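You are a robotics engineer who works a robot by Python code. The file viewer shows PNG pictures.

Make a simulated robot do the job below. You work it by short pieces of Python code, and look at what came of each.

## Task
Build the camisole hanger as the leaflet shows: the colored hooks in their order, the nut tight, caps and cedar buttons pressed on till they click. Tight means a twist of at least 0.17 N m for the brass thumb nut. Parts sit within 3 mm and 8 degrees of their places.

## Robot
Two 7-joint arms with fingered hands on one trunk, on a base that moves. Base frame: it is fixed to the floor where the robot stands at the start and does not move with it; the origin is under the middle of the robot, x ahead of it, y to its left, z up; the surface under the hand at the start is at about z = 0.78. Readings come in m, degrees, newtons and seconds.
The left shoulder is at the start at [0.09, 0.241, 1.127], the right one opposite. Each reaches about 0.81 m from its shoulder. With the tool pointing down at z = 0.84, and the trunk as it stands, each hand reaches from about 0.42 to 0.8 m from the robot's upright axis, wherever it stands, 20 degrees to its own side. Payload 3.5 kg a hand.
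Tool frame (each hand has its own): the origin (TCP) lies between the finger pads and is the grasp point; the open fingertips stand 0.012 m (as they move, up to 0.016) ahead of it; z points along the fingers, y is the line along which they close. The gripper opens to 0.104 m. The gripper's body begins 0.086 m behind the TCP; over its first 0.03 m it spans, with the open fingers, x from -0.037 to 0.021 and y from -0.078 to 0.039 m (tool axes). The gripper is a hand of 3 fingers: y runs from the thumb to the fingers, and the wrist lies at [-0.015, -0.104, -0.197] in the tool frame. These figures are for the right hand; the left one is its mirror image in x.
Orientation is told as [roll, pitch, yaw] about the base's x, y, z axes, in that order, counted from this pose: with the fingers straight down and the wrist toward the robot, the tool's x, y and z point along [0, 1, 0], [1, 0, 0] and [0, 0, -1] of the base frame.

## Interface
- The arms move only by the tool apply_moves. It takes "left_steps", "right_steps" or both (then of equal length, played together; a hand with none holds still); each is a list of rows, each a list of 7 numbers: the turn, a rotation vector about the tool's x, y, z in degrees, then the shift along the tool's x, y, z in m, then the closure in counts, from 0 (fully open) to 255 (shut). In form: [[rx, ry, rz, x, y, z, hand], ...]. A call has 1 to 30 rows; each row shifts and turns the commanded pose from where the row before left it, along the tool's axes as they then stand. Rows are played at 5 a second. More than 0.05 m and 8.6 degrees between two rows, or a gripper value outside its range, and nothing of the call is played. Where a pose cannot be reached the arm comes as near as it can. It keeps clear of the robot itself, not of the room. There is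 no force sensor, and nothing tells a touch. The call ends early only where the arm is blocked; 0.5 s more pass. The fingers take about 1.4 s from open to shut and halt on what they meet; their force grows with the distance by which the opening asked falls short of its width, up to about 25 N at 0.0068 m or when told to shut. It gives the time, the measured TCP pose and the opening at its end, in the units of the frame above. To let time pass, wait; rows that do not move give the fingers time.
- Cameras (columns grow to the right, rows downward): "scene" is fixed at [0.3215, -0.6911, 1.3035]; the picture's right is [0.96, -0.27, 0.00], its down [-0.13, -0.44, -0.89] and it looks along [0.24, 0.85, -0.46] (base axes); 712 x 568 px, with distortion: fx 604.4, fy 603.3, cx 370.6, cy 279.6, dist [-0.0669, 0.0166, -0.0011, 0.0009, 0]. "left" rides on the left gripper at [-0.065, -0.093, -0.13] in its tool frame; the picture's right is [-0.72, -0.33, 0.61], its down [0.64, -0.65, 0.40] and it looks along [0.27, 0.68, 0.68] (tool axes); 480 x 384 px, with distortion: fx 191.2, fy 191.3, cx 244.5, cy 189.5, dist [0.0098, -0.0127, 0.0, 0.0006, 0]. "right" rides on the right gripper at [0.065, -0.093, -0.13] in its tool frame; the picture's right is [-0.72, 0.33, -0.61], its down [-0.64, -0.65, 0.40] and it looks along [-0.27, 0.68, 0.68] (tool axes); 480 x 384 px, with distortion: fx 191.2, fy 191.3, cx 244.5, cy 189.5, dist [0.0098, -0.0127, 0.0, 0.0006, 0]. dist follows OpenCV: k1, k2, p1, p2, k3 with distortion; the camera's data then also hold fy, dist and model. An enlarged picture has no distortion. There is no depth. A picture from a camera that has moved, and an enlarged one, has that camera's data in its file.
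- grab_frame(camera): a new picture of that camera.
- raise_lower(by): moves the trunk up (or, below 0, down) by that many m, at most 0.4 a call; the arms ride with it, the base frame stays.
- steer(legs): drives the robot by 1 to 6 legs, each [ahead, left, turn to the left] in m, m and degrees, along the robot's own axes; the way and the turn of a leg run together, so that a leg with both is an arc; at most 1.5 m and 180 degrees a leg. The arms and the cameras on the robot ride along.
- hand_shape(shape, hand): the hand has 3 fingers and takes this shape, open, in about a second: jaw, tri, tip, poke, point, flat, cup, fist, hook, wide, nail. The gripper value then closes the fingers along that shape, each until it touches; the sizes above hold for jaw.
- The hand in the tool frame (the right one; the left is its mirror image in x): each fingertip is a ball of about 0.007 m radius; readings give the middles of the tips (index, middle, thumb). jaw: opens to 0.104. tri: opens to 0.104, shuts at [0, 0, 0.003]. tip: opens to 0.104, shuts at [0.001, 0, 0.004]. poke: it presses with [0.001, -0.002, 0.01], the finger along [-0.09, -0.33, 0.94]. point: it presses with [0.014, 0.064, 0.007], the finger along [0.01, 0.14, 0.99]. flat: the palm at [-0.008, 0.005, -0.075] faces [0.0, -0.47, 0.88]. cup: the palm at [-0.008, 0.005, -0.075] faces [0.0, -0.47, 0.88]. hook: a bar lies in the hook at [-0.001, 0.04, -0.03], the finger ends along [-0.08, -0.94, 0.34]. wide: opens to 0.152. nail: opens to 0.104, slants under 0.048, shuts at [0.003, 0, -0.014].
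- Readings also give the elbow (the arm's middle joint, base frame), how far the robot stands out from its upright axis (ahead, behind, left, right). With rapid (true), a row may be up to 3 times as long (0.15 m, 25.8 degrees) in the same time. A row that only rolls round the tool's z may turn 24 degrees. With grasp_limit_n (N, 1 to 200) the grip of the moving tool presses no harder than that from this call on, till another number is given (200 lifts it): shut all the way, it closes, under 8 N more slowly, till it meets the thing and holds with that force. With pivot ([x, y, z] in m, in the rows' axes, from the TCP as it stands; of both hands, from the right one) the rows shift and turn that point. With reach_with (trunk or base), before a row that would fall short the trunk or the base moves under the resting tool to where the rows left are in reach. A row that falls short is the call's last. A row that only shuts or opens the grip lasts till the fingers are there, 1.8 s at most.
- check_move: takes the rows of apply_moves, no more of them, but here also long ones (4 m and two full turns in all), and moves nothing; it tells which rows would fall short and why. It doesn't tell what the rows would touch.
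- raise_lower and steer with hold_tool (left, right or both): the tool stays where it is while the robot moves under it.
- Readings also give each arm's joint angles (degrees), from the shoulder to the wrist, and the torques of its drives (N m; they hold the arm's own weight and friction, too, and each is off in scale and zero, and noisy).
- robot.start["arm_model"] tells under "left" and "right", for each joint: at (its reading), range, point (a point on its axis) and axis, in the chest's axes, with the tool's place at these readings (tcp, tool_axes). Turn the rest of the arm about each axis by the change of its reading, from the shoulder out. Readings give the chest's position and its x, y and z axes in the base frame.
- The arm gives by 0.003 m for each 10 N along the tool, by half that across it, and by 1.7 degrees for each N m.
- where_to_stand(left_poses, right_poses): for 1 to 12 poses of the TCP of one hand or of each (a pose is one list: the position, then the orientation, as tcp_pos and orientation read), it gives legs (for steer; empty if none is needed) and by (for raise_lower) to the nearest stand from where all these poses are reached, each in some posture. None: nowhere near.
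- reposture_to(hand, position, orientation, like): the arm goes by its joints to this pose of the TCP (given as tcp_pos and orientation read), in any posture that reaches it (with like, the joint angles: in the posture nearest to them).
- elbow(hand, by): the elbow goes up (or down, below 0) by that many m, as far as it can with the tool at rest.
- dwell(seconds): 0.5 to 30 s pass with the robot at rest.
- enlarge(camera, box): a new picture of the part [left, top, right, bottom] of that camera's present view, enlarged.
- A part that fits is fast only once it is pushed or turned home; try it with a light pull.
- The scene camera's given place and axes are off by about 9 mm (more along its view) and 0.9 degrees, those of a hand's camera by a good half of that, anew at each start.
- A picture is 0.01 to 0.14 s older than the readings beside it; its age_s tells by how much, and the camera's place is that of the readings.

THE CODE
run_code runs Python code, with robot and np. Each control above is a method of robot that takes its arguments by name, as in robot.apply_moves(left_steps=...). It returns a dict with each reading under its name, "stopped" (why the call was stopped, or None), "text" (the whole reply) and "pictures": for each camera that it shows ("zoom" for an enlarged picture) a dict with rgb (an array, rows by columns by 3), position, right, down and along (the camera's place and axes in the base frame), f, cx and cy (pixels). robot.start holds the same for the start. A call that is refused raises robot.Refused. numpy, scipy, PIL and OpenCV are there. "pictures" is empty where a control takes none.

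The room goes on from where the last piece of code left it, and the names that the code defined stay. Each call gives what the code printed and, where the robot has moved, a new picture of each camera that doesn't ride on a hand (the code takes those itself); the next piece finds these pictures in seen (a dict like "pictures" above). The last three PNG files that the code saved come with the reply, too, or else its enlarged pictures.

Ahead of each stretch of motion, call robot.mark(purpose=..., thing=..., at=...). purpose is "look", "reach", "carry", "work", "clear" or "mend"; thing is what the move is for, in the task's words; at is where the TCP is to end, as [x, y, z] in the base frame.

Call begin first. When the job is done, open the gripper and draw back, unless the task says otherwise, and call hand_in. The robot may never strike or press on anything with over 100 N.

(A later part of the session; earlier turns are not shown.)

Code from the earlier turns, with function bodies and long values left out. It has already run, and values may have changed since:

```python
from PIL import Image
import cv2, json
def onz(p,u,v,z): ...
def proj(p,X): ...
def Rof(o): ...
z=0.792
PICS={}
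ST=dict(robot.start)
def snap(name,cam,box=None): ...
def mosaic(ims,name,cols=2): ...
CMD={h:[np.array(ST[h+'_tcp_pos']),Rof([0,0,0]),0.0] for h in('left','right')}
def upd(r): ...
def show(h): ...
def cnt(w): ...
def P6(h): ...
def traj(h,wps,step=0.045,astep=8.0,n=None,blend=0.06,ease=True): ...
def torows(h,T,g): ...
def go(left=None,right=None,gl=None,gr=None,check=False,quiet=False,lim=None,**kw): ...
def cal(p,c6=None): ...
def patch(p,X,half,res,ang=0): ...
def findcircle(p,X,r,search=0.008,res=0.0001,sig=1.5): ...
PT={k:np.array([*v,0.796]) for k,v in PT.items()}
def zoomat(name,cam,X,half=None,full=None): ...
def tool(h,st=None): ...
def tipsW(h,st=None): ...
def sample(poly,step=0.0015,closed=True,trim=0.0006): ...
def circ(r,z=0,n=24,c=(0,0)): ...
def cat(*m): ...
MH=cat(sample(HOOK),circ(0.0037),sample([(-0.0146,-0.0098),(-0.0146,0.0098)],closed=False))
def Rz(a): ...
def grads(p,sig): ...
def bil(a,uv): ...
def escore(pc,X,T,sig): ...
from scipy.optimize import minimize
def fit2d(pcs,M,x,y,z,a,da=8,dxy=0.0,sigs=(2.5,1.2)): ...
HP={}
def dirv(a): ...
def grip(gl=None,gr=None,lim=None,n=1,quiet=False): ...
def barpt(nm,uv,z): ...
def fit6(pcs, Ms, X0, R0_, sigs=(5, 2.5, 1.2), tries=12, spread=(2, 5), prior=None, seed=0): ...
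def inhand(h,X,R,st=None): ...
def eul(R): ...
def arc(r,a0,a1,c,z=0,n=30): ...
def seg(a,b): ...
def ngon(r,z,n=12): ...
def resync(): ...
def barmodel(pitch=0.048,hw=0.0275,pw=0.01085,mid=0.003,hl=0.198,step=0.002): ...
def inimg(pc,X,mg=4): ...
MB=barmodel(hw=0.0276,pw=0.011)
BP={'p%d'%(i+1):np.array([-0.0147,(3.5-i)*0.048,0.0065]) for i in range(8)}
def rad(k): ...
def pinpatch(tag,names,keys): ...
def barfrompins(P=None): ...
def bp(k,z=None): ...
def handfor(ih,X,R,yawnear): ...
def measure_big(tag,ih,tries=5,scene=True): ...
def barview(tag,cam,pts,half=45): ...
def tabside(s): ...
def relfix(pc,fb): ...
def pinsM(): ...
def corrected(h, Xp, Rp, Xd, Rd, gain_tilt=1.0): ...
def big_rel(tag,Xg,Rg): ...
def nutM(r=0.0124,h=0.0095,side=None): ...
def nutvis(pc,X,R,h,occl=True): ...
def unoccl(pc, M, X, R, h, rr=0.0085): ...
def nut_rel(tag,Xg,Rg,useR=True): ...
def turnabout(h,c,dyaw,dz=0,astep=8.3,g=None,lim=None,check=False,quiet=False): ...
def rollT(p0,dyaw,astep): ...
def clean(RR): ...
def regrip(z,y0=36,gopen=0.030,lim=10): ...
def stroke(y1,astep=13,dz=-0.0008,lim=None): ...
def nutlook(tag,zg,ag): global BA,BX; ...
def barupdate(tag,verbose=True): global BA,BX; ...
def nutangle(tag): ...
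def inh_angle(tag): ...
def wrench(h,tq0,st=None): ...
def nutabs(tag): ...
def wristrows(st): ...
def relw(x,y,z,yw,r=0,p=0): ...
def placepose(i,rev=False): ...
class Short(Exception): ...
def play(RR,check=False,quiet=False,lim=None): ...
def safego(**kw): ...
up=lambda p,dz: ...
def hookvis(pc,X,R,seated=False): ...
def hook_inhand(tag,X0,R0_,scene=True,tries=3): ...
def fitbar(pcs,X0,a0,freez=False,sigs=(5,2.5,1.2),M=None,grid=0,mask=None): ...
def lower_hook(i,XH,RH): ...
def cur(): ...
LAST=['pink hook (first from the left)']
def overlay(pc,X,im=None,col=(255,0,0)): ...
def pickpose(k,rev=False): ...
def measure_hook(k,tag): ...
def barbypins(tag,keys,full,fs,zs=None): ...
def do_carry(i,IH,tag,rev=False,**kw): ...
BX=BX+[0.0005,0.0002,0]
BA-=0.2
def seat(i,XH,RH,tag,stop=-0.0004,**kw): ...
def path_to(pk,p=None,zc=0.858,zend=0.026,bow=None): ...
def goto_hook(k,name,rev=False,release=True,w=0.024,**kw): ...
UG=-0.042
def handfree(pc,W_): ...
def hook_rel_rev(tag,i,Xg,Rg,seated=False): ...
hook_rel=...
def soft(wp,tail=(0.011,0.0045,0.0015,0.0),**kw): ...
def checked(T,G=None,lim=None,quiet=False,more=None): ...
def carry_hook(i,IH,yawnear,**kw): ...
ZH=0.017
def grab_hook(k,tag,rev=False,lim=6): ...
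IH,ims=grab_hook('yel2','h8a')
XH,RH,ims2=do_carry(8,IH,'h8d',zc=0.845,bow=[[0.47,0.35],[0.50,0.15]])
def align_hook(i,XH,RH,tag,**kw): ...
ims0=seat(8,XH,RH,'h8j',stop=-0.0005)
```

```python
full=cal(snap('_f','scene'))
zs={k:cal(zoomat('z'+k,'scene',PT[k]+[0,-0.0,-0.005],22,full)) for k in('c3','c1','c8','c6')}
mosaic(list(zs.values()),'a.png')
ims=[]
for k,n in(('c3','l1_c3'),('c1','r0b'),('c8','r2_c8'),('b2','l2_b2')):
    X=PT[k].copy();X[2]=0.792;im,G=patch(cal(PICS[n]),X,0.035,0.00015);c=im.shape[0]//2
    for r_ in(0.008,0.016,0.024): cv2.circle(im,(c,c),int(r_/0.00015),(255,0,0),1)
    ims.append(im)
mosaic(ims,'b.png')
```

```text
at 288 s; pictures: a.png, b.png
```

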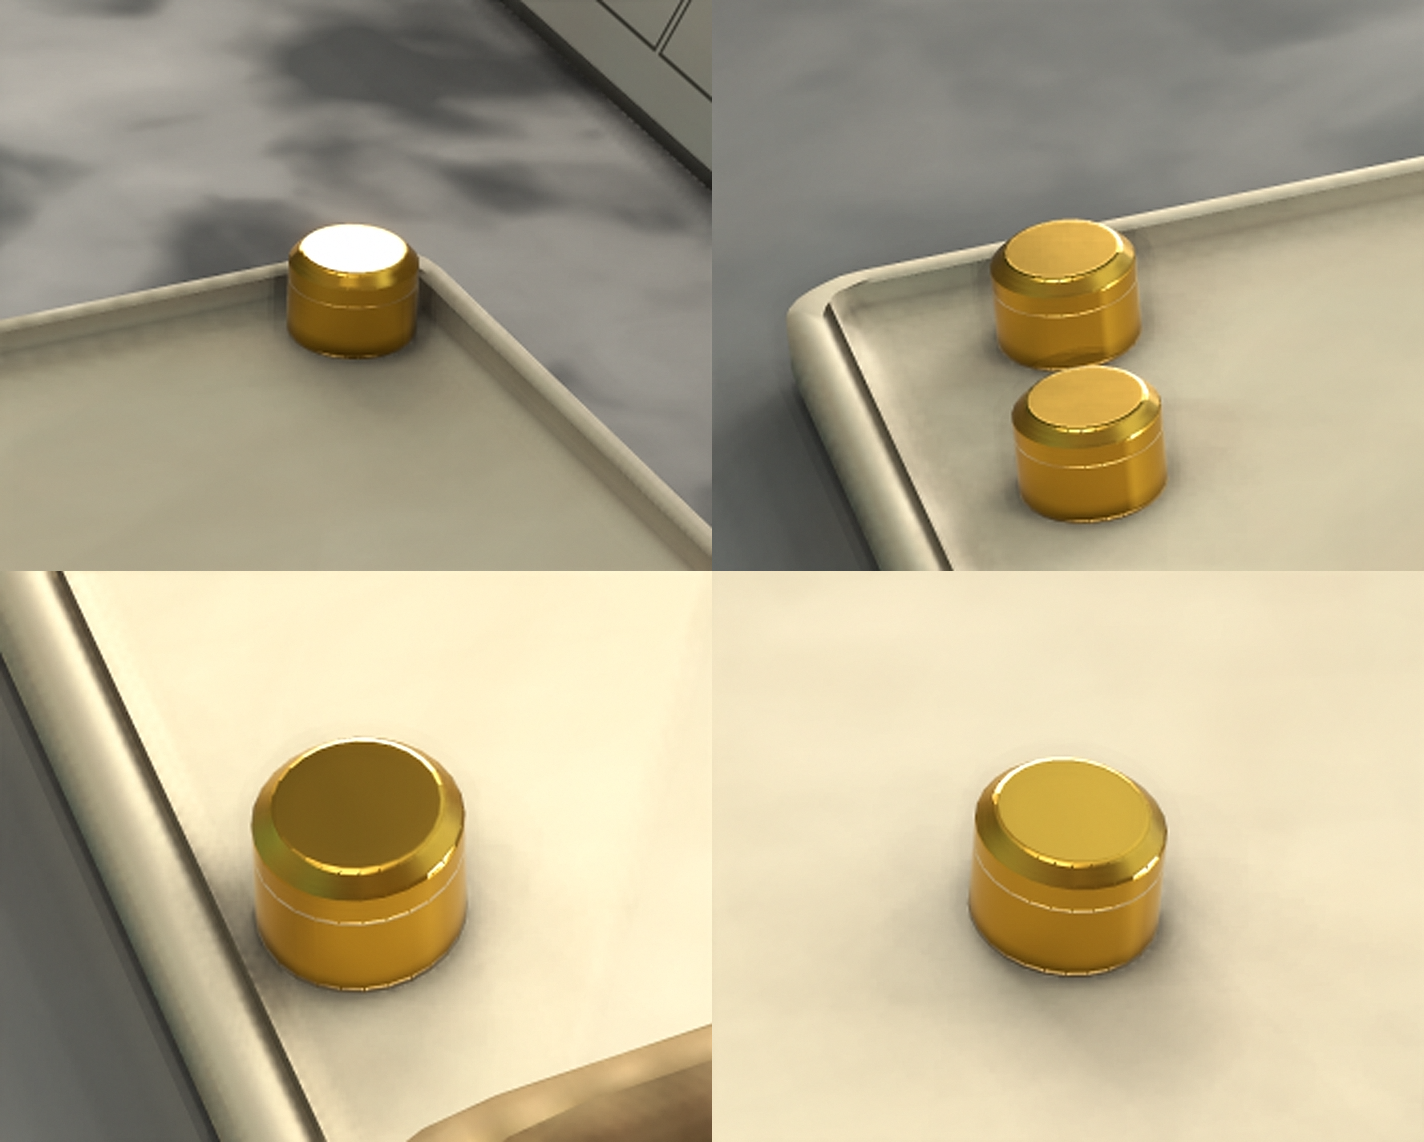

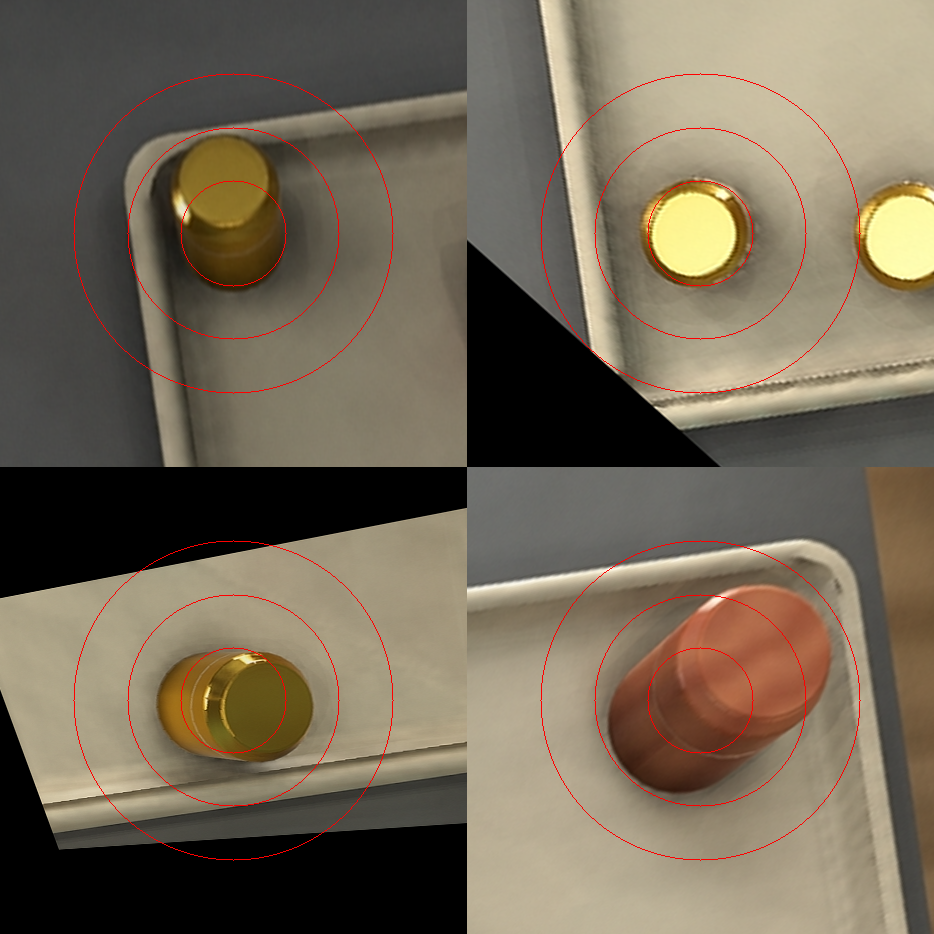

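```python
CAPD={'cap':dict(rt=0.0064,r=0.008,ch=0.0016,seam=0.0043,h=0.0108),'btn':dict(rt=0.0095,r=0.011,ch=0.0016,seam=0.0048,h=0.0116)}
def capM(pc,X,R,D,occl=True):
    d=R.T@(pc['position']-X);az=np.degrees(np.arctan2(d[1],d[0]));r=D['r']
    m=[circ(D['rt'],0,40),arc(r,az-80,az+80,(0,0),-D['ch'],20),arc(r,az-75,az+75,(0,0),-D['seam'],14),arc(r,az-85,az+85,(0,0),-D['h'],24),arc(r,az+90,az+125,(0,0),-D['ch'],5),arc(r,az-125,az-90,(0,0),-D['ch'],5)]
    for s in(-90,90): m.append(sample([r*dirv(az+s)-[0,0,D['ch']],r*dirv(az+s)-[0,0,D['h']]],step=0.0006,closed=False))
    M=cat(*m);return unoccl(pc,M,X,R,'left',rr=0.0075) if occl else M
def fitdims(pc,X,D):
    def sc(v,sig):
        D2={k:D[k]+v[i+2]/1000 for i,k in enumerate(D)};M=capM(pc,X,np.eye(3),D2,False);return -escore(pc,M[0]+X+[v[0]/1000,v[1]/1000,0],M[1],sig).mean()
    v=np.zeros(7)
    for sig in(3,1.5,1.2): v=minimize(sc,v,args=(sig,),method='Nelder-Mead',options=dict(initial_simplex=np.vstack([v,v+np.eye(7)*0.25]),maxfev=900)).x
    return {k:round(D[k]+v[i+2]/1000,5) for i,k in enumerate(D)},X+[v[0]/1000,v[1]/1000,0]
zb=cal(zoomat('zb1','scene',PT['b1'],22,full));ims=[]
for kind,k,pc in(('cap','c8',zs['c8']),('cap','c6',zs['c6']),('btn','b1',zb)):
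    D,X=fitdims(pc,PT[k],CAPD[kind]);print(k,D,X-PT[k]);ims.append(overlay(pc,capM(pc,X,np.eye(3),D,False)[0]+X))
    if k!='c8': CAPD[kind]=D
p=cur();robot.mark(purpose='clear',thing=LAST[0],at=[float(p[0]),float(p[1]),0.85]);grip(gl=cnt(0.021),quiet=True)
safego(left=[[p[0],p[1],0.845,0,0,p[5]],[0.43,0.42,0.855,0,0,70]],blend=0.02,quiet=True)
LAST[0]='cap (third hook)';robot.mark(purpose='reach',thing=LAST[0],at=[float(PT['c4'][0]),float(PT['c4'][1]),0.801])
upd(robot.hand_shape(shape='tri',hand='left'));CMD['left'][2]=0
pk=[PT['c4'][0],PT['c4'][1],0.801,0,0,5]
T=soft([[0.52,0.22,0.855,0,0,30],up(pk,0.05),up(pk,0.02)],tail=(0.004,0),blend=0.025);checked(T,np.interp(np.arange(len(T)),[0,5],[30,cnt(0.024)]))
ims.append(zoomat('c4a','left',tool('left')[0]+[0,0,-0.012],40));mosaic(ims,'a.png')
```

```text
c8 {'rt': np.float64(0.00616), 'r': np.float64(0.0079), 'ch': np.float64(0.00153), 'seam': np.float64(0.00412), 'h': np.float64(0.01072)} [0.0002 0.0004 0.    ]
c6 {'rt': np.float64(0.00612), 'r': np.float64(0.00794), 'ch': np.float64(0.00147), 'seam': np.float64(0.00402), 'h': np.float64(0.01038)} [ 0.     -0.0004  0.    ]
b1 {'rt': np.float64(0.00918), 'r': np.float64(0.01089), 'ch': np.float64(0.00156), 'seam': np.float64(0.00482), 'h': np.float64(0.01214)} [-0.0002 -0.0003  0.    ]
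left t=296.0 [0.4738 0.0448 0.8205] [0.3, -0.1, 5.0] w 0.0258 | minus cmd mm [-1.9 -0.8 -0.5] cmd ori [0. 0. 5.] 
   q [101.7, 23.7, -113.1, 120.6, 43.4, -85.2, 116.6] elbow [0.4049, 0.3078, 1.1159] 
   tips [[-0.0092, 0.0189, 0.0044], [0.0093, 0.0191, 0.004], [-0.0002, -0.0202, 0.003]] tq [11.21, 0.79, 4.69, -0.29, -0.64, -0.04, 0.05]
at 296 s; pictures: scene, a.png
```

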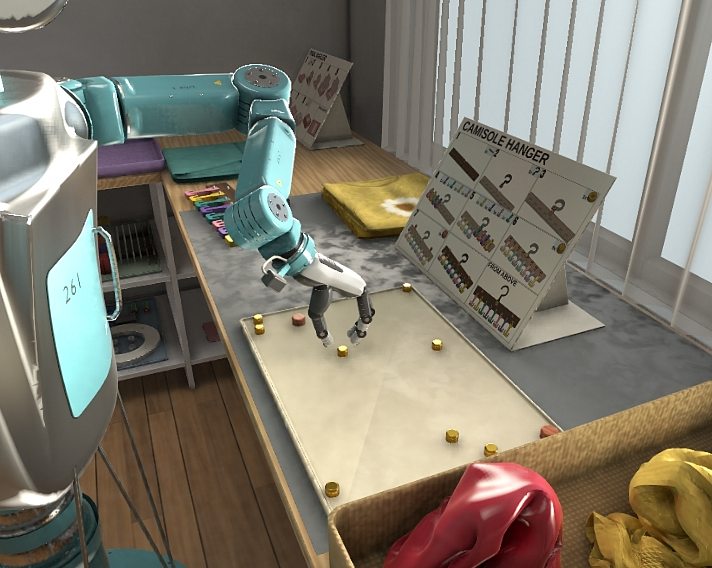

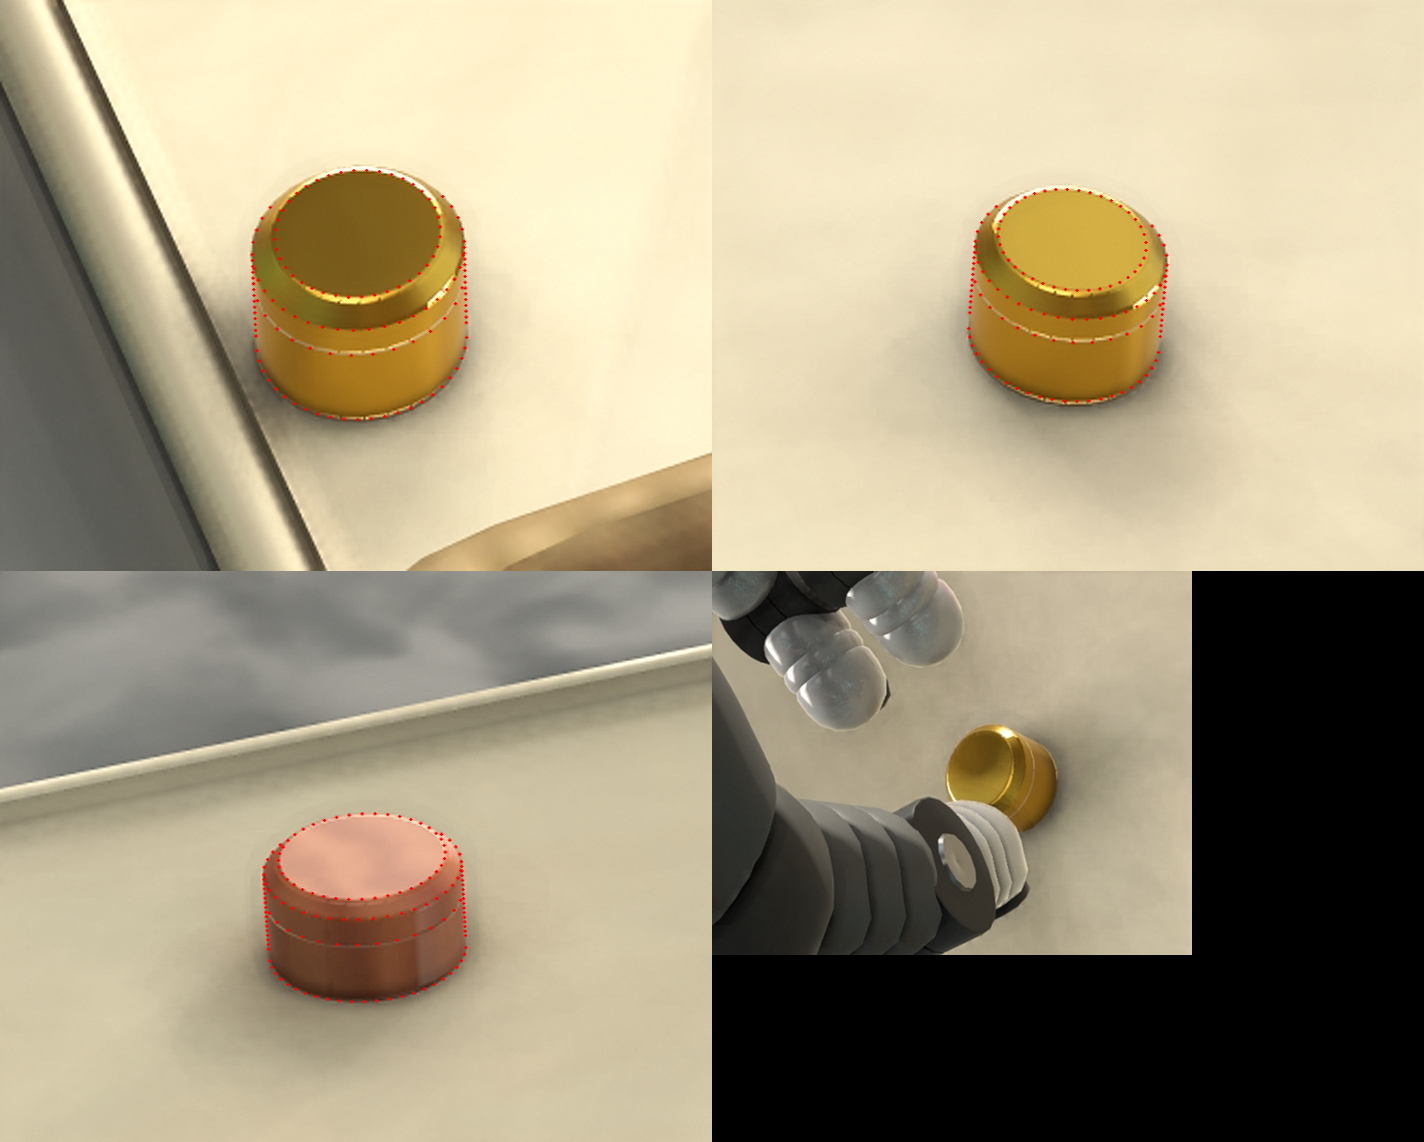

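```python
CAPD['cap']=dict(rt=0.0062,r=0.00795,ch=0.0015,seam=0.0041,h=0.0105);CAPD['btn']=dict(rt=0.0092,r=0.0109,ch=0.00155,seam=0.0048,h=0.0119)
kind=lambda k:'btn' if k in('b1','b2') else 'cap'
def fitcap(pcs,X0,D,dxy=0.0028):
    Ms=[capM(pc,X0,np.eye(3),D) for pc in pcs]
    def sc(v,sig): return -np.mean([escore(pc,M[0]+X0+[v[0]/1000,v[1]/1000,0],M[1],sig).mean() for pc,M in zip(pcs,Ms)])
    g=np.arange(-dxy,dxy+1e-9,0.0004)*1000;v=np.array(min(([i,j] for i in g for j in g),key=lambda v:sc(v,2.5)),float)
    for sig in(2.5,1.2): v=minimize(sc,v,args=(sig,),method='Nelder-Mead',options=dict(initial_simplex=np.vstack([v,v+np.eye(2)*0.25]))).x
    return X0+[v[0]/1000,v[1]/1000,0],-sc(v,1.2),Ms
def grab_cap(k,tag,lim=6,z=0.8011,dxy=0.0028):
    D=CAPD[kind(k)];pc=cal(zoomat(tag+'a','left',PT[k]-[0,0,0.004],32));X1,s,Ms=fitcap([pc],PT[k],D,dxy);ims=[overlay(pc,Ms[0][0]+X1)]
    pt,Rt=tool('left');err=pt-CMD['left'][0];print(k,'seen',np.round((X1-PT[k])*1000,1),round(s,2),'track',np.round(err*1000,1))
    p=cur();p[:2]=(X1-err*0.8-CMD['left'][1]@[0,0.001,0])[:2];p[2]=z
    checked(np.array([up(p,0.013),up(p,0.006),up(p,0.0015),p]),quiet=True);grip(gl=255,lim=lim,quiet=True)
    t=np.array(ST['left_fingertips'])
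    if t[:2,1].mean()-t[2,1]>2*D['r']+0.0105: grip(gl=255,n=2,quiet=True)
    show('left');pt,Rt=tool('left');X0=pt+Rt@[0,0.001,0];X0[2]=PT[k][2]
    pc=cal(zoomat(tag+'g','left',X0-[0,0,0.003],32));X,s,Ms=fitcap([pc],X0,D);ih=inhand('left',X,np.eye(3));print('in hand',np.round(ih[0]*1000,1),round(s,2))
    return ih,ims+[overlay(pc,Ms[0][0]+X)]
IH,ims=grab_cap('c4','c4')
s1=zoomat('c4s','scene',tool('left')[0],22)
robot.mark(purpose='carry',thing=LAST[0],at=[*map(float,bp('p3',0.012))])
checked(np.array([up(cur(),d) for d in(0.004,0.012,0.02)]))
mosaic([ims[1],s1,zoomat('c4l','left',tool('left')[0],32),zoomat('c4s2','scene',tool('left')[0],22)],'a.png')
```

```text
c4 seen [ 0.6 -0.1  0. ] 3.04 track [-1.9 -0.8 -0.5]
left t=298.5 [0.4769 0.0459 0.7995] [0.3, -0.1, 5.1] w 0.0124 | minus cmd mm [ 0.1 -0.2 -1.6] cmd ori [0. 0. 5.] 
   q [99.2, 23.4, -114.4, 118.7, 40.5, -83.9, 116.9] elbow [0.4041, 0.3089, 1.102] 
   tips [[-0.0091, 0.0112, 0.0029], [0.0092, 0.0113, 0.0036], [0.0, -0.0126, 0.0023]] tq [11.26, 0.47, 4.85, -0.04, -0.6, -0.08, 0.01]
in hand [ 0.3  1.6 -0. ] 2.59
left t=299.5 [0.4758 0.0459 0.8195] [0.2, -0.1, 5.1] w 0.0099 | minus cmd mm [-1.  -0.2 -1.6] cmd ori [0. 0. 5.] 
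   q [101.8, 23.9, -113.4, 120.3, 43.3, -84.6, 116.3] elbow [0.4025, 0.3075, 1.1162] 
   tips [[-0.0091, 0.0112, 0.0045], [0.0091, 0.0113, 0.0032], [-0.0013, -0.0131, 0.0029]] tq [11.89, 0.62, 5.11, -0.09, -0.48, -0.15, -0.05]
at 300 s; pictures: scene, a.png
```

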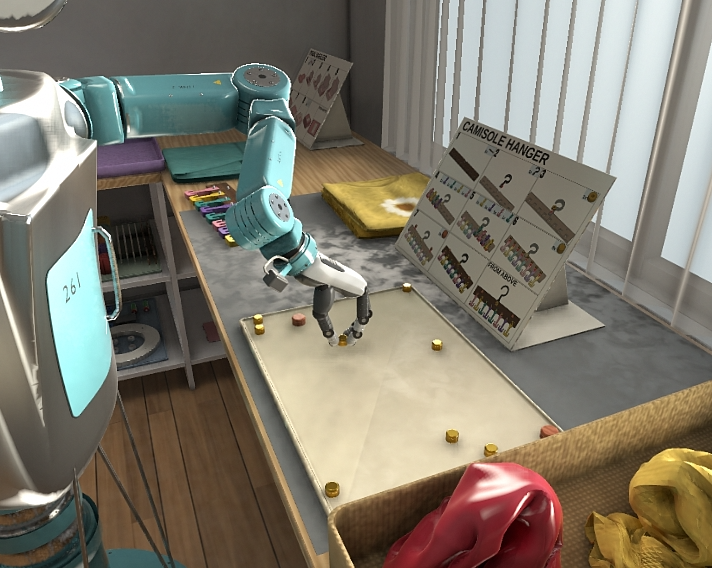

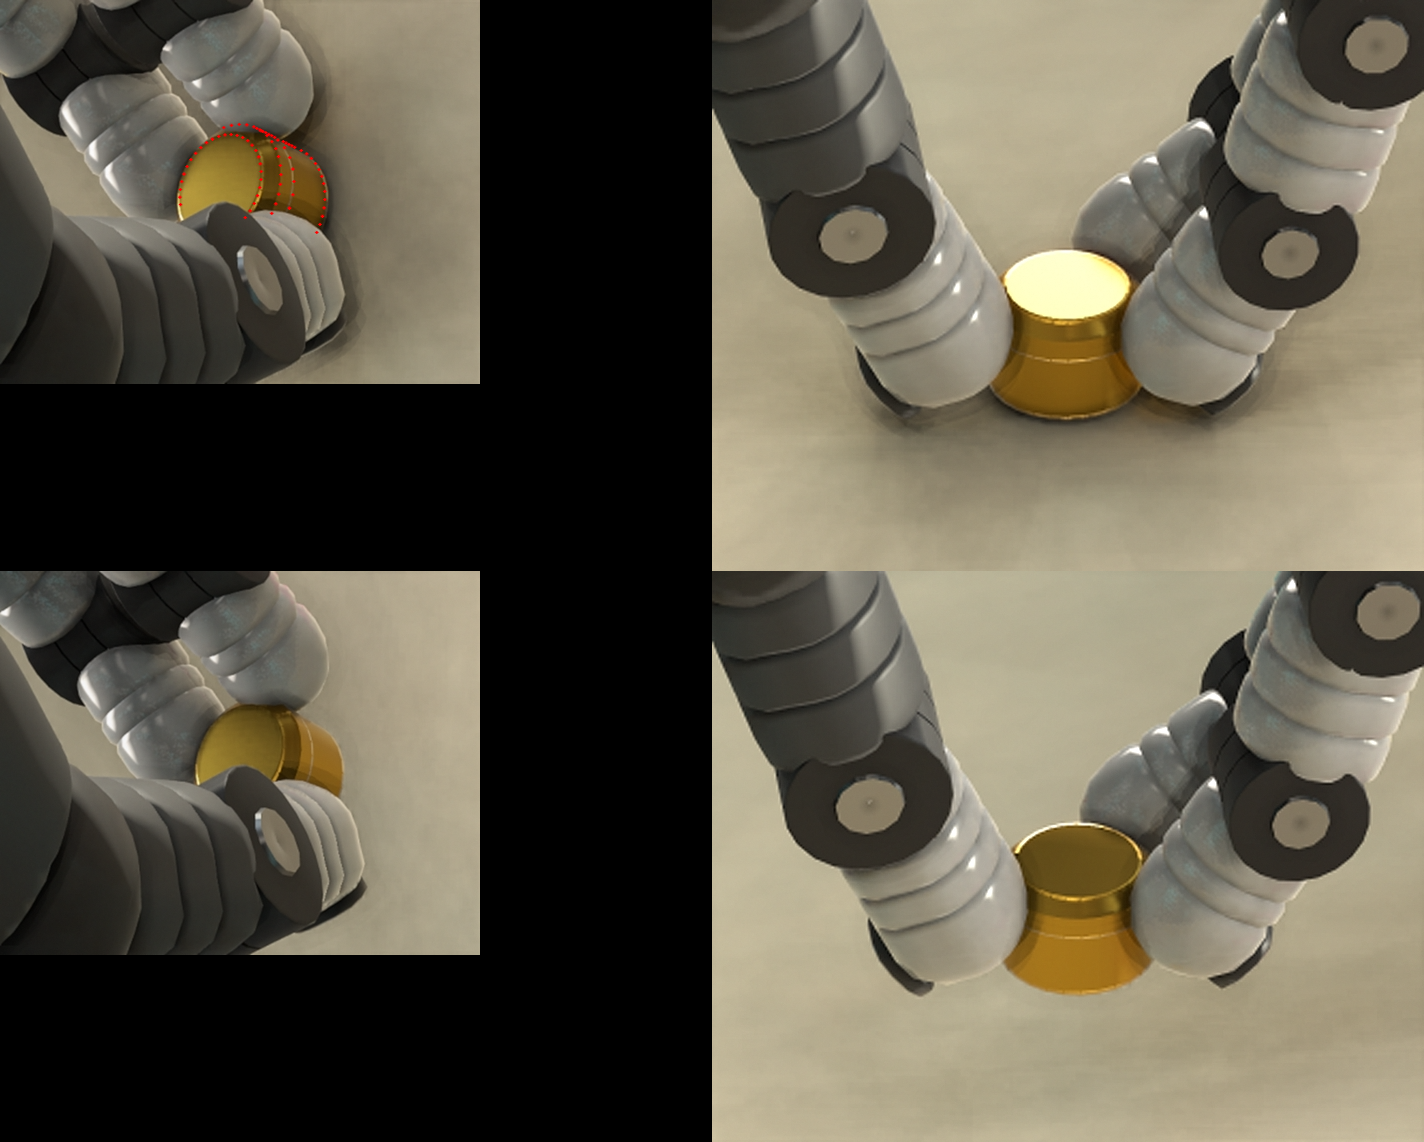

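```python
DONE={}
def refkeys(key,full,n=3):
    # visible pin or cap tops nearest to the place
    c=[]
    for k in BP:
        if k in(key,'stud'): continue
        X=bp(k,DONE[k] if k in DONE else None);r_=0.009 if k in DONE else 0.004
        ring=np.array([X+r_*dirv(a) for a in range(0,360,45)])
        if inimg(full,ring,3).all() and handfree2(full,ring).all(): c.append((np.linalg.norm(X-bp(key))+(0.03 if k in DONE else 0),k))
    return [k for _,k in sorted(c)[:n]]
HANDPOLY2=np.array([(-5,135),(160,128),(205,160),(250,195),(258,225),(266,250),(245,262),(205,272),(160,268),(110,275),(45,340),(-5,390)],np.float32)
def handfree2(full,W_): return np.array([cv2.pointPolygonTest(HANDPOLY2,(float(u),float(v)),False)<0 for u,v in proj(full,W_)])
def barscene(tag,ps=None):
    full=cal(snap('_f','scene'));pp=[cal(zoomat(tag+'S%d'%j,'scene',BX+Rz(BA)@[0.005,a,0],28,full)) for j,a in enumerate((-0.13,0.09))]
    return fitbar(pp,BX,BA,grid=0.7,M=MBC())
def MBC():
    m=[MB]
    for k in BP:
        if k=='stud': continue
        m.append(circ(0.0018,BP[k][2],16,BP[k][:2]) if k not in DONE else circ(CAPD['btn' if k[0]=='q' else 'cap']['rt'],DONE[k],24,BP[k][:2]))
    return cat(*m)
def cap_rel(tag,key,Xg,kd='cap',tilt=True):
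    D=CAPD[kd];full=cal(snap('_f','left'));fs=barscene(tag);print('bar by scene',np.round((fs[0]-BX)*1000,1),round(fs[1]-BA,2),round(fs[2],2))
    pr=cal(zoomat(tag+'h','left',Xg-[0,0,0.005],32,full));ps=cal(zoomat(tag+'s','scene',Xg-[0,0,0.008],20))
    keys=refkeys(key,full);fb,tl=barbypins(tag,keys,full,fs,zs={k:(DONE[k],CAPD['btn' if k[0]=='q' else 'cap']['rt']) for k in DONE})
    pcs=[relfix(pr,fb),relfix(ps,fs)];Ms=[capM(p,Xg,np.eye(3),D) for p in(pr,ps)]
    X2,R2,s=fit6(pcs,Ms,Xg,np.eye(3),tries=6,spread=(1.2,2),sigs=(4,2,1.2),prior=np.array([3,3,3,3,3,0.5]))
    Xb=X2-R2@[0,0,D['h']];print('top to pin (b,a,z) mm',np.round(Rz(-BA)@(X2-bp(key,0))*1000,1),'bottom',np.round(Rz(-BA)@(Xb-bp(key,0))*1000,1),'tilt',eul(R2)[:2],round(s,2))
    ims=[overlay(p,np.vstack([M[0]@R2.T+X2,pinsM()[0]@Rz(BA).T+BX])) for p,M in zip(pcs,Ms)];ims[0]=np.vstack([ims[0],np.pad(tl,((0,0),(0,480-tl.shape[1]),(0,0)))])
    return X2,R2,ims
def carry_cap(key,IH,yaw,kd='cap',**kw):
    Xd=bp(key,CAPD[kd]['h']+0.0115);H=np.r_[Xd-Rof([0,0,yaw])@IH[0],0,0,yaw];kw.setdefault('zc',0.848)
    robot.mark(purpose='carry',thing=LAST[0],at=[*map(float,bp(key,0.012))])
    checked(soft(path_to(H,zend=0,**kw),tail=(0.008,0.003,0.0),blend=0.02),more=up(H,-0.012))
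    t=np.array(ST['left_fingertips'])
    if t[:2,1].mean()-t[2,1]<0.019: raise Short('nothing between the tips')
    pt,Rt=tool('left');return pt+Rt@IH[0]
BX=BX+[0,-0.0001,0];BA-=0.08
Xg=carry_cap('p3',IH,35,bow=[[0.52,0.22],[0.47,0.48]][::-1])
XC,RC,ims=cap_rel('k3a','p3',Xg);mosaic(ims+[PICS['_f'] if PICS['_f']['cam']=='left' else snap('_f','left')],'a.png')
```

```text
left t=304.5 [0.3382 0.7681 0.815 ] [-0.2, 0.0, 34.8] w 0.0003 | minus cmd mm [-0.2 -1.8 -1.7] cmd ori [ 0.  0. 35.] 
   q [119.6, 112.6, -119.7, 66.7, 92.8, -38.8, -6.5] elbow [0.0516, 0.5305, 1.0808] 
   tips [[-0.0085, 0.0042, 0.0039], [0.0091, 0.0027, 0.0037], [0.0002, -0.0055, 0.0019]] tq [-0.87, -4.18, 5.44, -0.52, 0.02, 0.6, 0.02]
Traceback (most recent call last):
  File "code95", line 40, in <module>
    Xg=carry_cap('p3',IH,35,bow=[[0.52,0.22],[0.47,0.48]][::-1])
  File "code95", line 37, in carry_cap
    if t[:2,1].mean()-t[2,1]<0.019: raise Short('nothing between the tips')
                                    ^^^^^^^^^^^^^^^^^^^^^^^^^^^^^^^^^^^^^^^
Short: nothing between the tips
at 305 s; pictures: scene
```

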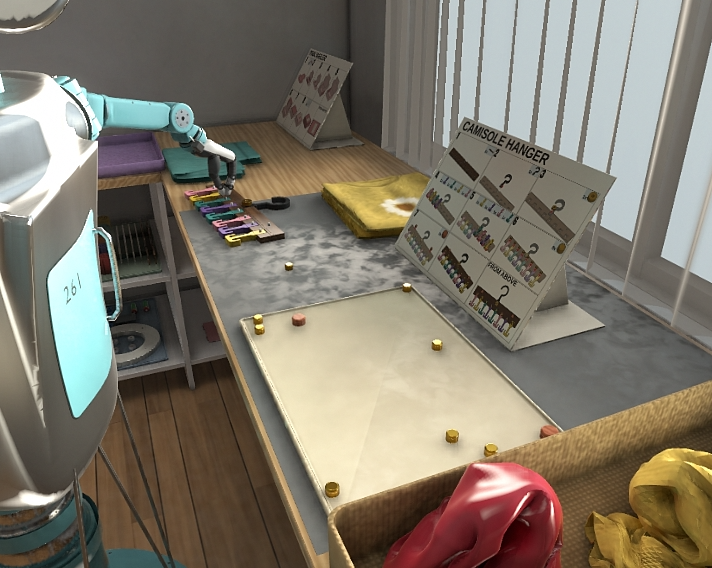

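```python
import inspect
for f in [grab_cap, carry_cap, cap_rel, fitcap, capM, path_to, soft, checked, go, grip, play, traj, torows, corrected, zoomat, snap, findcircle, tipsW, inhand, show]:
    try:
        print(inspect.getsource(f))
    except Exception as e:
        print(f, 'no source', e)
```

```text
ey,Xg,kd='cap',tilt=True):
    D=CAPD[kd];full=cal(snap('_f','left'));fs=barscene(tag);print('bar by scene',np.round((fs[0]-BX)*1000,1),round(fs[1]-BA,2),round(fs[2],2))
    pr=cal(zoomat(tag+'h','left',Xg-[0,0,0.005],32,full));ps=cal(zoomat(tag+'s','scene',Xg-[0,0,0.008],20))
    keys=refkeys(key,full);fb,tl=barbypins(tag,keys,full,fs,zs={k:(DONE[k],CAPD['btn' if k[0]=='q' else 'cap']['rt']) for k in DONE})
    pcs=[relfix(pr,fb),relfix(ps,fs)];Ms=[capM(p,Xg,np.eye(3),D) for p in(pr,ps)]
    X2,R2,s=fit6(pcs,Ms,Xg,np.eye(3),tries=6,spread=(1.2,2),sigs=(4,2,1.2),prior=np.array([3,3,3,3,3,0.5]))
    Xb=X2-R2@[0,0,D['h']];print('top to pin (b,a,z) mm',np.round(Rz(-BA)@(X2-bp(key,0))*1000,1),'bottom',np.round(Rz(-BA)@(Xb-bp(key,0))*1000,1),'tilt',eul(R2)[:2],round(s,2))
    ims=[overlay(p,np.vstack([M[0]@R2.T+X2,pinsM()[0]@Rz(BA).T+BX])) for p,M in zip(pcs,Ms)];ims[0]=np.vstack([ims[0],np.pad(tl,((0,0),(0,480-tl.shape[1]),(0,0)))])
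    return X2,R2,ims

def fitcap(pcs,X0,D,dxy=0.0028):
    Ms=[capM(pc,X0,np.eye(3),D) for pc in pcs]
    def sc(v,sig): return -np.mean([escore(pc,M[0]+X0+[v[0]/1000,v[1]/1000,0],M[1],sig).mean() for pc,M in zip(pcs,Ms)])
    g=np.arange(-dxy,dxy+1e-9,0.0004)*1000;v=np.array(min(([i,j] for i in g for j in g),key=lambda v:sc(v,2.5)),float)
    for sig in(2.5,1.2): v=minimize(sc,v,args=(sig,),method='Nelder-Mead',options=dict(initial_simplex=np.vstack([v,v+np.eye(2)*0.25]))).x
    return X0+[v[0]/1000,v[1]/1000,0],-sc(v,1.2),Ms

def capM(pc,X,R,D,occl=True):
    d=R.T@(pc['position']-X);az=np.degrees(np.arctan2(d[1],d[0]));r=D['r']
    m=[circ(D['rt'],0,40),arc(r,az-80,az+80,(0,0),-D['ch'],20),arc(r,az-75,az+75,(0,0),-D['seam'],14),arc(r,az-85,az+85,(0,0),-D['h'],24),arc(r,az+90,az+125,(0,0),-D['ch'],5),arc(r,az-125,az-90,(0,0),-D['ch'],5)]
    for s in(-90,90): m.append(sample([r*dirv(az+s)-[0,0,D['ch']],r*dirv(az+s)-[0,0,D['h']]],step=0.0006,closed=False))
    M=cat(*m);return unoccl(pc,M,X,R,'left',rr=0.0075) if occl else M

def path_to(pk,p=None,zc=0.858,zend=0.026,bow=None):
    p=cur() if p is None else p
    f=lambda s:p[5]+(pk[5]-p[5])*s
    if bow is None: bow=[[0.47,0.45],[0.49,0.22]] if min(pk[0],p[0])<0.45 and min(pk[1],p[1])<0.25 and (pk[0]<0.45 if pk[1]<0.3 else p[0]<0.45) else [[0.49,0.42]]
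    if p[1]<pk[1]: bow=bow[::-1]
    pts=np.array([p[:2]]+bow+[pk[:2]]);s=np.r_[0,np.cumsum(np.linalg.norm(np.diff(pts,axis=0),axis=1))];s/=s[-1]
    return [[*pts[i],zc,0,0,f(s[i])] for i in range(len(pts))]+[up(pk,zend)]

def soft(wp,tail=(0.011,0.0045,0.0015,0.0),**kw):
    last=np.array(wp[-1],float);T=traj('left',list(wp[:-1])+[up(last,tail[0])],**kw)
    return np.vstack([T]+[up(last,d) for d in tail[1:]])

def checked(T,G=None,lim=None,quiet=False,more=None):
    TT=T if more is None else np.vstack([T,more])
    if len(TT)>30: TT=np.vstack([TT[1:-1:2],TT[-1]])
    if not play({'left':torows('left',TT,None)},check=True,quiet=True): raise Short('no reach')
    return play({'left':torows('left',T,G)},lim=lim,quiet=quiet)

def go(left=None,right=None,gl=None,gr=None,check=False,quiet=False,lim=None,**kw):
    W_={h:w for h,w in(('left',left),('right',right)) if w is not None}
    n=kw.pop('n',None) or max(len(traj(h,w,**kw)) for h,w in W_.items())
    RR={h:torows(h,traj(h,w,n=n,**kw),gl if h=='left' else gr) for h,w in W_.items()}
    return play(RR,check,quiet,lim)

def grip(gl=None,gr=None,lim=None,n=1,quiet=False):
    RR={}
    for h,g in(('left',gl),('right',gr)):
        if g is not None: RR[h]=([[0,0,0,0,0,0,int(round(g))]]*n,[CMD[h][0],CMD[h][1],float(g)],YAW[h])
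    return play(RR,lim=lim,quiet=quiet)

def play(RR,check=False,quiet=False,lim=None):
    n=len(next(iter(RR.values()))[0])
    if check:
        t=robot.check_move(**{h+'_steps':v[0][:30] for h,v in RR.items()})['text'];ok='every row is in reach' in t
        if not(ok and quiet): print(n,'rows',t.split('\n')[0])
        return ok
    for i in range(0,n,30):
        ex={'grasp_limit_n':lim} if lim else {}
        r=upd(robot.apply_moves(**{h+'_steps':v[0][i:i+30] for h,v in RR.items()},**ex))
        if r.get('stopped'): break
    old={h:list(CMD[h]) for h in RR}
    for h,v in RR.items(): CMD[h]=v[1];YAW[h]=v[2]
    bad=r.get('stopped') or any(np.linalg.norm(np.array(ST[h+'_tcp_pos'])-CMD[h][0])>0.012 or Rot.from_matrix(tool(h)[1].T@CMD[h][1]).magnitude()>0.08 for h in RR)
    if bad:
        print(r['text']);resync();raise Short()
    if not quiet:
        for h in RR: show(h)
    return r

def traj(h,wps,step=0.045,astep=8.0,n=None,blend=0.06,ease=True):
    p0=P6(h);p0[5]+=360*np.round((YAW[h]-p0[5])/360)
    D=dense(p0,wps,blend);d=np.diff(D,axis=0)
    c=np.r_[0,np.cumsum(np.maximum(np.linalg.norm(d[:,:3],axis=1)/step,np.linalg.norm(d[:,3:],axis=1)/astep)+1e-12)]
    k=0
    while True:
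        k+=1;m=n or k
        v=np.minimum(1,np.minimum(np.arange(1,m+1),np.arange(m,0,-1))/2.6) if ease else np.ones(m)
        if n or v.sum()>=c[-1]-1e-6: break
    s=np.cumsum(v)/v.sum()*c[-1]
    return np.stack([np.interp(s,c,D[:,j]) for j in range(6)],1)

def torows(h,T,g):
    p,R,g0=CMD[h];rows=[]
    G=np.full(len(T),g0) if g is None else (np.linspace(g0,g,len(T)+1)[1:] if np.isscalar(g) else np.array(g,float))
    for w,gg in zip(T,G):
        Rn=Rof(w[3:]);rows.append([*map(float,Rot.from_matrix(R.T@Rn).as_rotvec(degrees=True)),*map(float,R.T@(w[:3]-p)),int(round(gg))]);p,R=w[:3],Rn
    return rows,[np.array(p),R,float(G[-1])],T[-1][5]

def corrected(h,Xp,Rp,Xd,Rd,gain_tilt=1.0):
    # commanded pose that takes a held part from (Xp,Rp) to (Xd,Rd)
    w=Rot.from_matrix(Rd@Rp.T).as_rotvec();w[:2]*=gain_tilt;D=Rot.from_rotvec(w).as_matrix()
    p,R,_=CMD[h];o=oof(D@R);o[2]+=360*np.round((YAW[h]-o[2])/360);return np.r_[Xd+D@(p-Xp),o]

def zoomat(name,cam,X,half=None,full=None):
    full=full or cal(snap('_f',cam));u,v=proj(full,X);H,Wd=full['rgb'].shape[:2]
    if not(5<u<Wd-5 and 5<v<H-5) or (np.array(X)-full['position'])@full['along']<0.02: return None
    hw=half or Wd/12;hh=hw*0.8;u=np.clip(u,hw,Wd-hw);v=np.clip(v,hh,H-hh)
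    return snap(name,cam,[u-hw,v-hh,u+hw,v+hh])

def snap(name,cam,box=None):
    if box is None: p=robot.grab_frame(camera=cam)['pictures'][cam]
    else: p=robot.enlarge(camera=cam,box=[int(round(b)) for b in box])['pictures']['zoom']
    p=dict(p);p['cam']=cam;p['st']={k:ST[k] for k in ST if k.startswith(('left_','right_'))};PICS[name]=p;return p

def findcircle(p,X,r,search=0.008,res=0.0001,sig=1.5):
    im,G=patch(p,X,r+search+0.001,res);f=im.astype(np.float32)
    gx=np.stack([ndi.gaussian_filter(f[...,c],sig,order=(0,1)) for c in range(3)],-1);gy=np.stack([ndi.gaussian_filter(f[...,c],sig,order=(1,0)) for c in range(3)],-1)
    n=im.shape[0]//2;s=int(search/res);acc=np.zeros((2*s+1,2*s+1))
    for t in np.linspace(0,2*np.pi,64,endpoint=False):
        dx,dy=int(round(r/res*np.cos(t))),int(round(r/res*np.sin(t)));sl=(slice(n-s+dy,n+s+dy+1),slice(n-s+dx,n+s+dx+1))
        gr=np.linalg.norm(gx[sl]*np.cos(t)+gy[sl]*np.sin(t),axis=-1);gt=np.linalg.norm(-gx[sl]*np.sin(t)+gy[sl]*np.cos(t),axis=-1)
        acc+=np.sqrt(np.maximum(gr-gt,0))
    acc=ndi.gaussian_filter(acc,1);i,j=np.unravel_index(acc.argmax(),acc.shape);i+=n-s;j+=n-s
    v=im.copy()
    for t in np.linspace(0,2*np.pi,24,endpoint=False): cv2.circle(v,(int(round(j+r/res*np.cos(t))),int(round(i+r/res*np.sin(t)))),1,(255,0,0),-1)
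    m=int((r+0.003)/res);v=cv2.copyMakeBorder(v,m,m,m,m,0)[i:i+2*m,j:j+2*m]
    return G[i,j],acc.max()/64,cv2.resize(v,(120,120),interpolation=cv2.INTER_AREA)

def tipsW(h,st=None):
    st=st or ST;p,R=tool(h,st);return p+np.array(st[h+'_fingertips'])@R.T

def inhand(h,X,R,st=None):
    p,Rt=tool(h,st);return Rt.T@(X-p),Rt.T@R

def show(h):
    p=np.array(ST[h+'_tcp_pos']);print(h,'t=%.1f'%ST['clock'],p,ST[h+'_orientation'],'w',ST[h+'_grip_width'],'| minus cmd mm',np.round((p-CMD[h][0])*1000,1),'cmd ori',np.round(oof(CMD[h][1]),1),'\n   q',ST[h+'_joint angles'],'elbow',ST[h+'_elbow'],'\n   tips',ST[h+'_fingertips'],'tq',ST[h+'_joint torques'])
at 305 s; pictures: none, as the robot has not moved
```

```python
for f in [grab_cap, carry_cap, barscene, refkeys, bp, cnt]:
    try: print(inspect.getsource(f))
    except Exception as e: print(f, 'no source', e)
full=cal(snap('_f','scene'))
Xg=onz(full,(289,266),0.787);print(Xg)
z=cal(zoomat('fallen','scene',Xg,24))
from PIL import Image
Image.fromarray(z['rgb']).save('a.png');Image.fromarray(full['rgb']).save('b.png')
print(CAPD)
```

```text
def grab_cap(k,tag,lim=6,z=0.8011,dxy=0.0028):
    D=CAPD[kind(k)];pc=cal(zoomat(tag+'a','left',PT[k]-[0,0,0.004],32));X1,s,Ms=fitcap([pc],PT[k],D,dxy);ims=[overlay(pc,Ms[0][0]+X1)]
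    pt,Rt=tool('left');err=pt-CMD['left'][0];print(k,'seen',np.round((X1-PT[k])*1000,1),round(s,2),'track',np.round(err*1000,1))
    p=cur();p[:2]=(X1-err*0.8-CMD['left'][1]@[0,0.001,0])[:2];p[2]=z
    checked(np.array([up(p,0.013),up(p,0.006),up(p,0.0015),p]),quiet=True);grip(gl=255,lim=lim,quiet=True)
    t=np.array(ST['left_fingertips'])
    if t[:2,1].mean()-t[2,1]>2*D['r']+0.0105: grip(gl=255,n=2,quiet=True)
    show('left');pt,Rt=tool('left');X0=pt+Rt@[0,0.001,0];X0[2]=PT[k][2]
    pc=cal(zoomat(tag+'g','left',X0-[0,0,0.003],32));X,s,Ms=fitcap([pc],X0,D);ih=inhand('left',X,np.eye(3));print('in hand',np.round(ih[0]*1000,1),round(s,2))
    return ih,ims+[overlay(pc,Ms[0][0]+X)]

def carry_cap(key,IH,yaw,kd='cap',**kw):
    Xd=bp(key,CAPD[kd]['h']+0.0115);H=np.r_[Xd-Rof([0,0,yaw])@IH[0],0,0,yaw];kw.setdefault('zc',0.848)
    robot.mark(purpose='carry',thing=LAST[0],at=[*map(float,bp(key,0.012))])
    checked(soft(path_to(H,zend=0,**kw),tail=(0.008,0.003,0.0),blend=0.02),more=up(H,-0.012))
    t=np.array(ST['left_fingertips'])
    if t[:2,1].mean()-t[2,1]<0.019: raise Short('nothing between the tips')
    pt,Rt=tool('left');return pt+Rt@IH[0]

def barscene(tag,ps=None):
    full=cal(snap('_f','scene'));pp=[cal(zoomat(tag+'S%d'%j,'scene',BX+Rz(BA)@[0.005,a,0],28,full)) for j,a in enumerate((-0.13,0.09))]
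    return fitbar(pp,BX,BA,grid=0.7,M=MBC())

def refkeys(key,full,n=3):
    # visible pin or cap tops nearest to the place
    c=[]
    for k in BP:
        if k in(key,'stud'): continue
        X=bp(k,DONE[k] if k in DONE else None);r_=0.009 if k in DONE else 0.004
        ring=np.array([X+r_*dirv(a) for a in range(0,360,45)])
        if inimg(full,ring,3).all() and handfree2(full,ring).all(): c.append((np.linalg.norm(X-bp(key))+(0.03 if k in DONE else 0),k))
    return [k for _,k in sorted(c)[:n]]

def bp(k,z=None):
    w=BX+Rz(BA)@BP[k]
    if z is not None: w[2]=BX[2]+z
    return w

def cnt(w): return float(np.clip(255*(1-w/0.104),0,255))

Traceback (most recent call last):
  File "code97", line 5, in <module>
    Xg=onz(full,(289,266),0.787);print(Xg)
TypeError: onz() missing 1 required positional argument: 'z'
at 305 s; pictures: none, as the robot has not moved
```

```python
Xg=onz(full,289,266,0.787);print(Xg)
z=cal(zoomat('fallen','scene',Xg,24))
from PIL import Image
Image.fromarray(z['rgb']).save('a.png');Image.fromarray(full['rgb']).save('b.png')
print(CAPD)
```

```text
[0.4408 0.3702 0.787 ]
{'cap': {'rt': 0.0062, 'r': 0.00795, 'ch': 0.0015, 'seam': 0.0041, 'h': 0.0105}, 'btn': {'rt': 0.0092, 'r': 0.0109, 'ch': 0.00155, 'seam': 0.0048, 'h': 0.0119}}
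at 305 s; pictures: a.png, b.png
```

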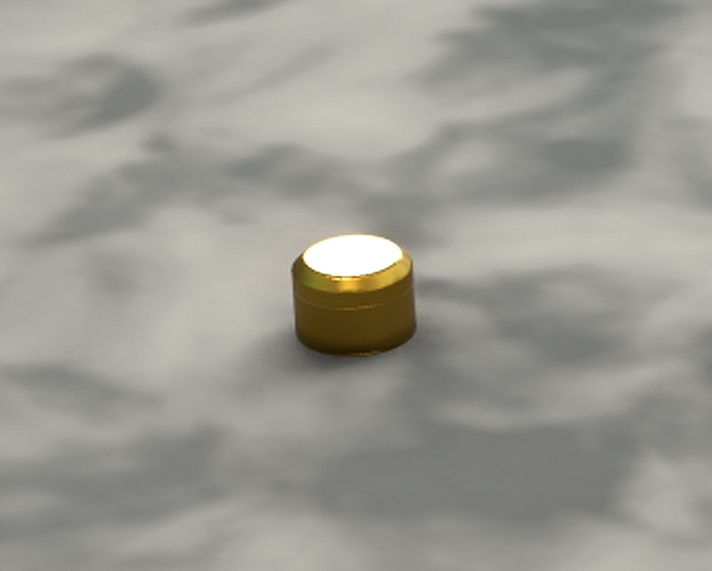

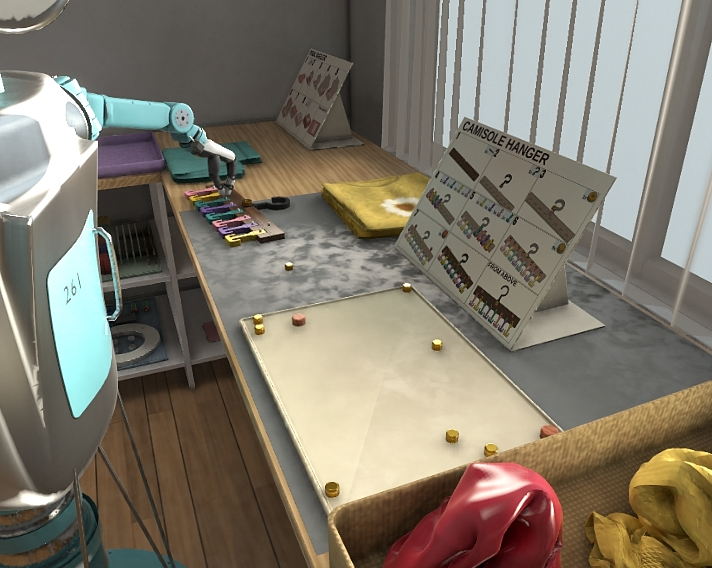

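```python
ks=list(PICS)[-14:];print(ks)
for k in ks:
    p=PICS[k]
    if p['cam']=='left':
        st=p['st'];print(k,st['left_tcp_pos'],st['left_orientation'],st['left_grip_width'],st['left_fingertips'],'\n',np.round(tipsW('left',st),4).tolist())
ims=[PICS[k]['rgb'] for k in ks if PICS[k]['cam']=='left']
mosaic(ims[-4:],'a.png',cols=2)
print(ST['left_fingertips'],ST['left_grip_width'])
```

```text
['h8jzs2', 'h8jzq2', 'h8jzp7', 'zc3', 'zc1', 'zc8', 'zc6', 'zb1', 'c4a', 'c4g', 'c4s', 'c4l', 'c4s2', 'fallen']
h8jzq2 [0.3616, 0.5305, 0.7932] [0.1, 0.1, 106.8] 0.0017 [[-0.0011, 0.0095, 0.0052], [0.0092, -0.0017, -0.0589], [-0.0014, -0.0125, 0.0022]] 
 [[0.3599, 0.5399, 0.788], [0.3534, 0.5263, 0.8521], [0.3666, 0.5189, 0.791]]
h8jzp7 [0.3616, 0.5305, 0.7932] [0.1, 0.1, 106.8] 0.0017 [[-0.0011, 0.0095, 0.0052], [0.0092, -0.0017, -0.0589], [-0.0014, -0.0125, 0.0022]] 
 [[0.3599, 0.5399, 0.788], [0.3534, 0.5263, 0.8521], [0.3666, 0.5189, 0.791]]
c4a [0.4738, 0.0448, 0.8205] [0.3, -0.1, 5.0] 0.0258 [[-0.0092, 0.0189, 0.0044], [0.0093, 0.0191, 0.004], [-0.0002, -0.0202, 0.003]] 
 [[0.4934, 0.0373, 0.8161], [0.492, 0.0558, 0.8166], [0.4537, 0.0429, 0.8175]]
c4g [0.4769, 0.0459, 0.7995] [0.3, -0.1, 5.1] 0.0124 [[-0.0091, 0.0112, 0.0029], [0.0092, 0.0113, 0.0036], [0.0, -0.0126, 0.0023]] 
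 [[0.4889, 0.0378, 0.7966], [0.4873, 0.0561, 0.796], [0.4644, 0.0448, 0.7972]]
c4l [0.4758, 0.0459, 0.8195] [0.2, -0.1, 5.1] 0.0099 [[-0.0091, 0.0112, 0.0045], [0.0091, 0.0113, 0.0032], [-0.0013, -0.0131, 0.0029]] 
 [[0.4878, 0.0378, 0.815], [0.4863, 0.056, 0.8164], [0.4629, 0.0435, 0.8166]]
[[-0.0085, 0.0042, 0.0039], [0.0091, 0.0027, 0.0037], [0.0002, -0.0055, 0.0019]] 0.0003
at 305 s; pictures: a.png
```

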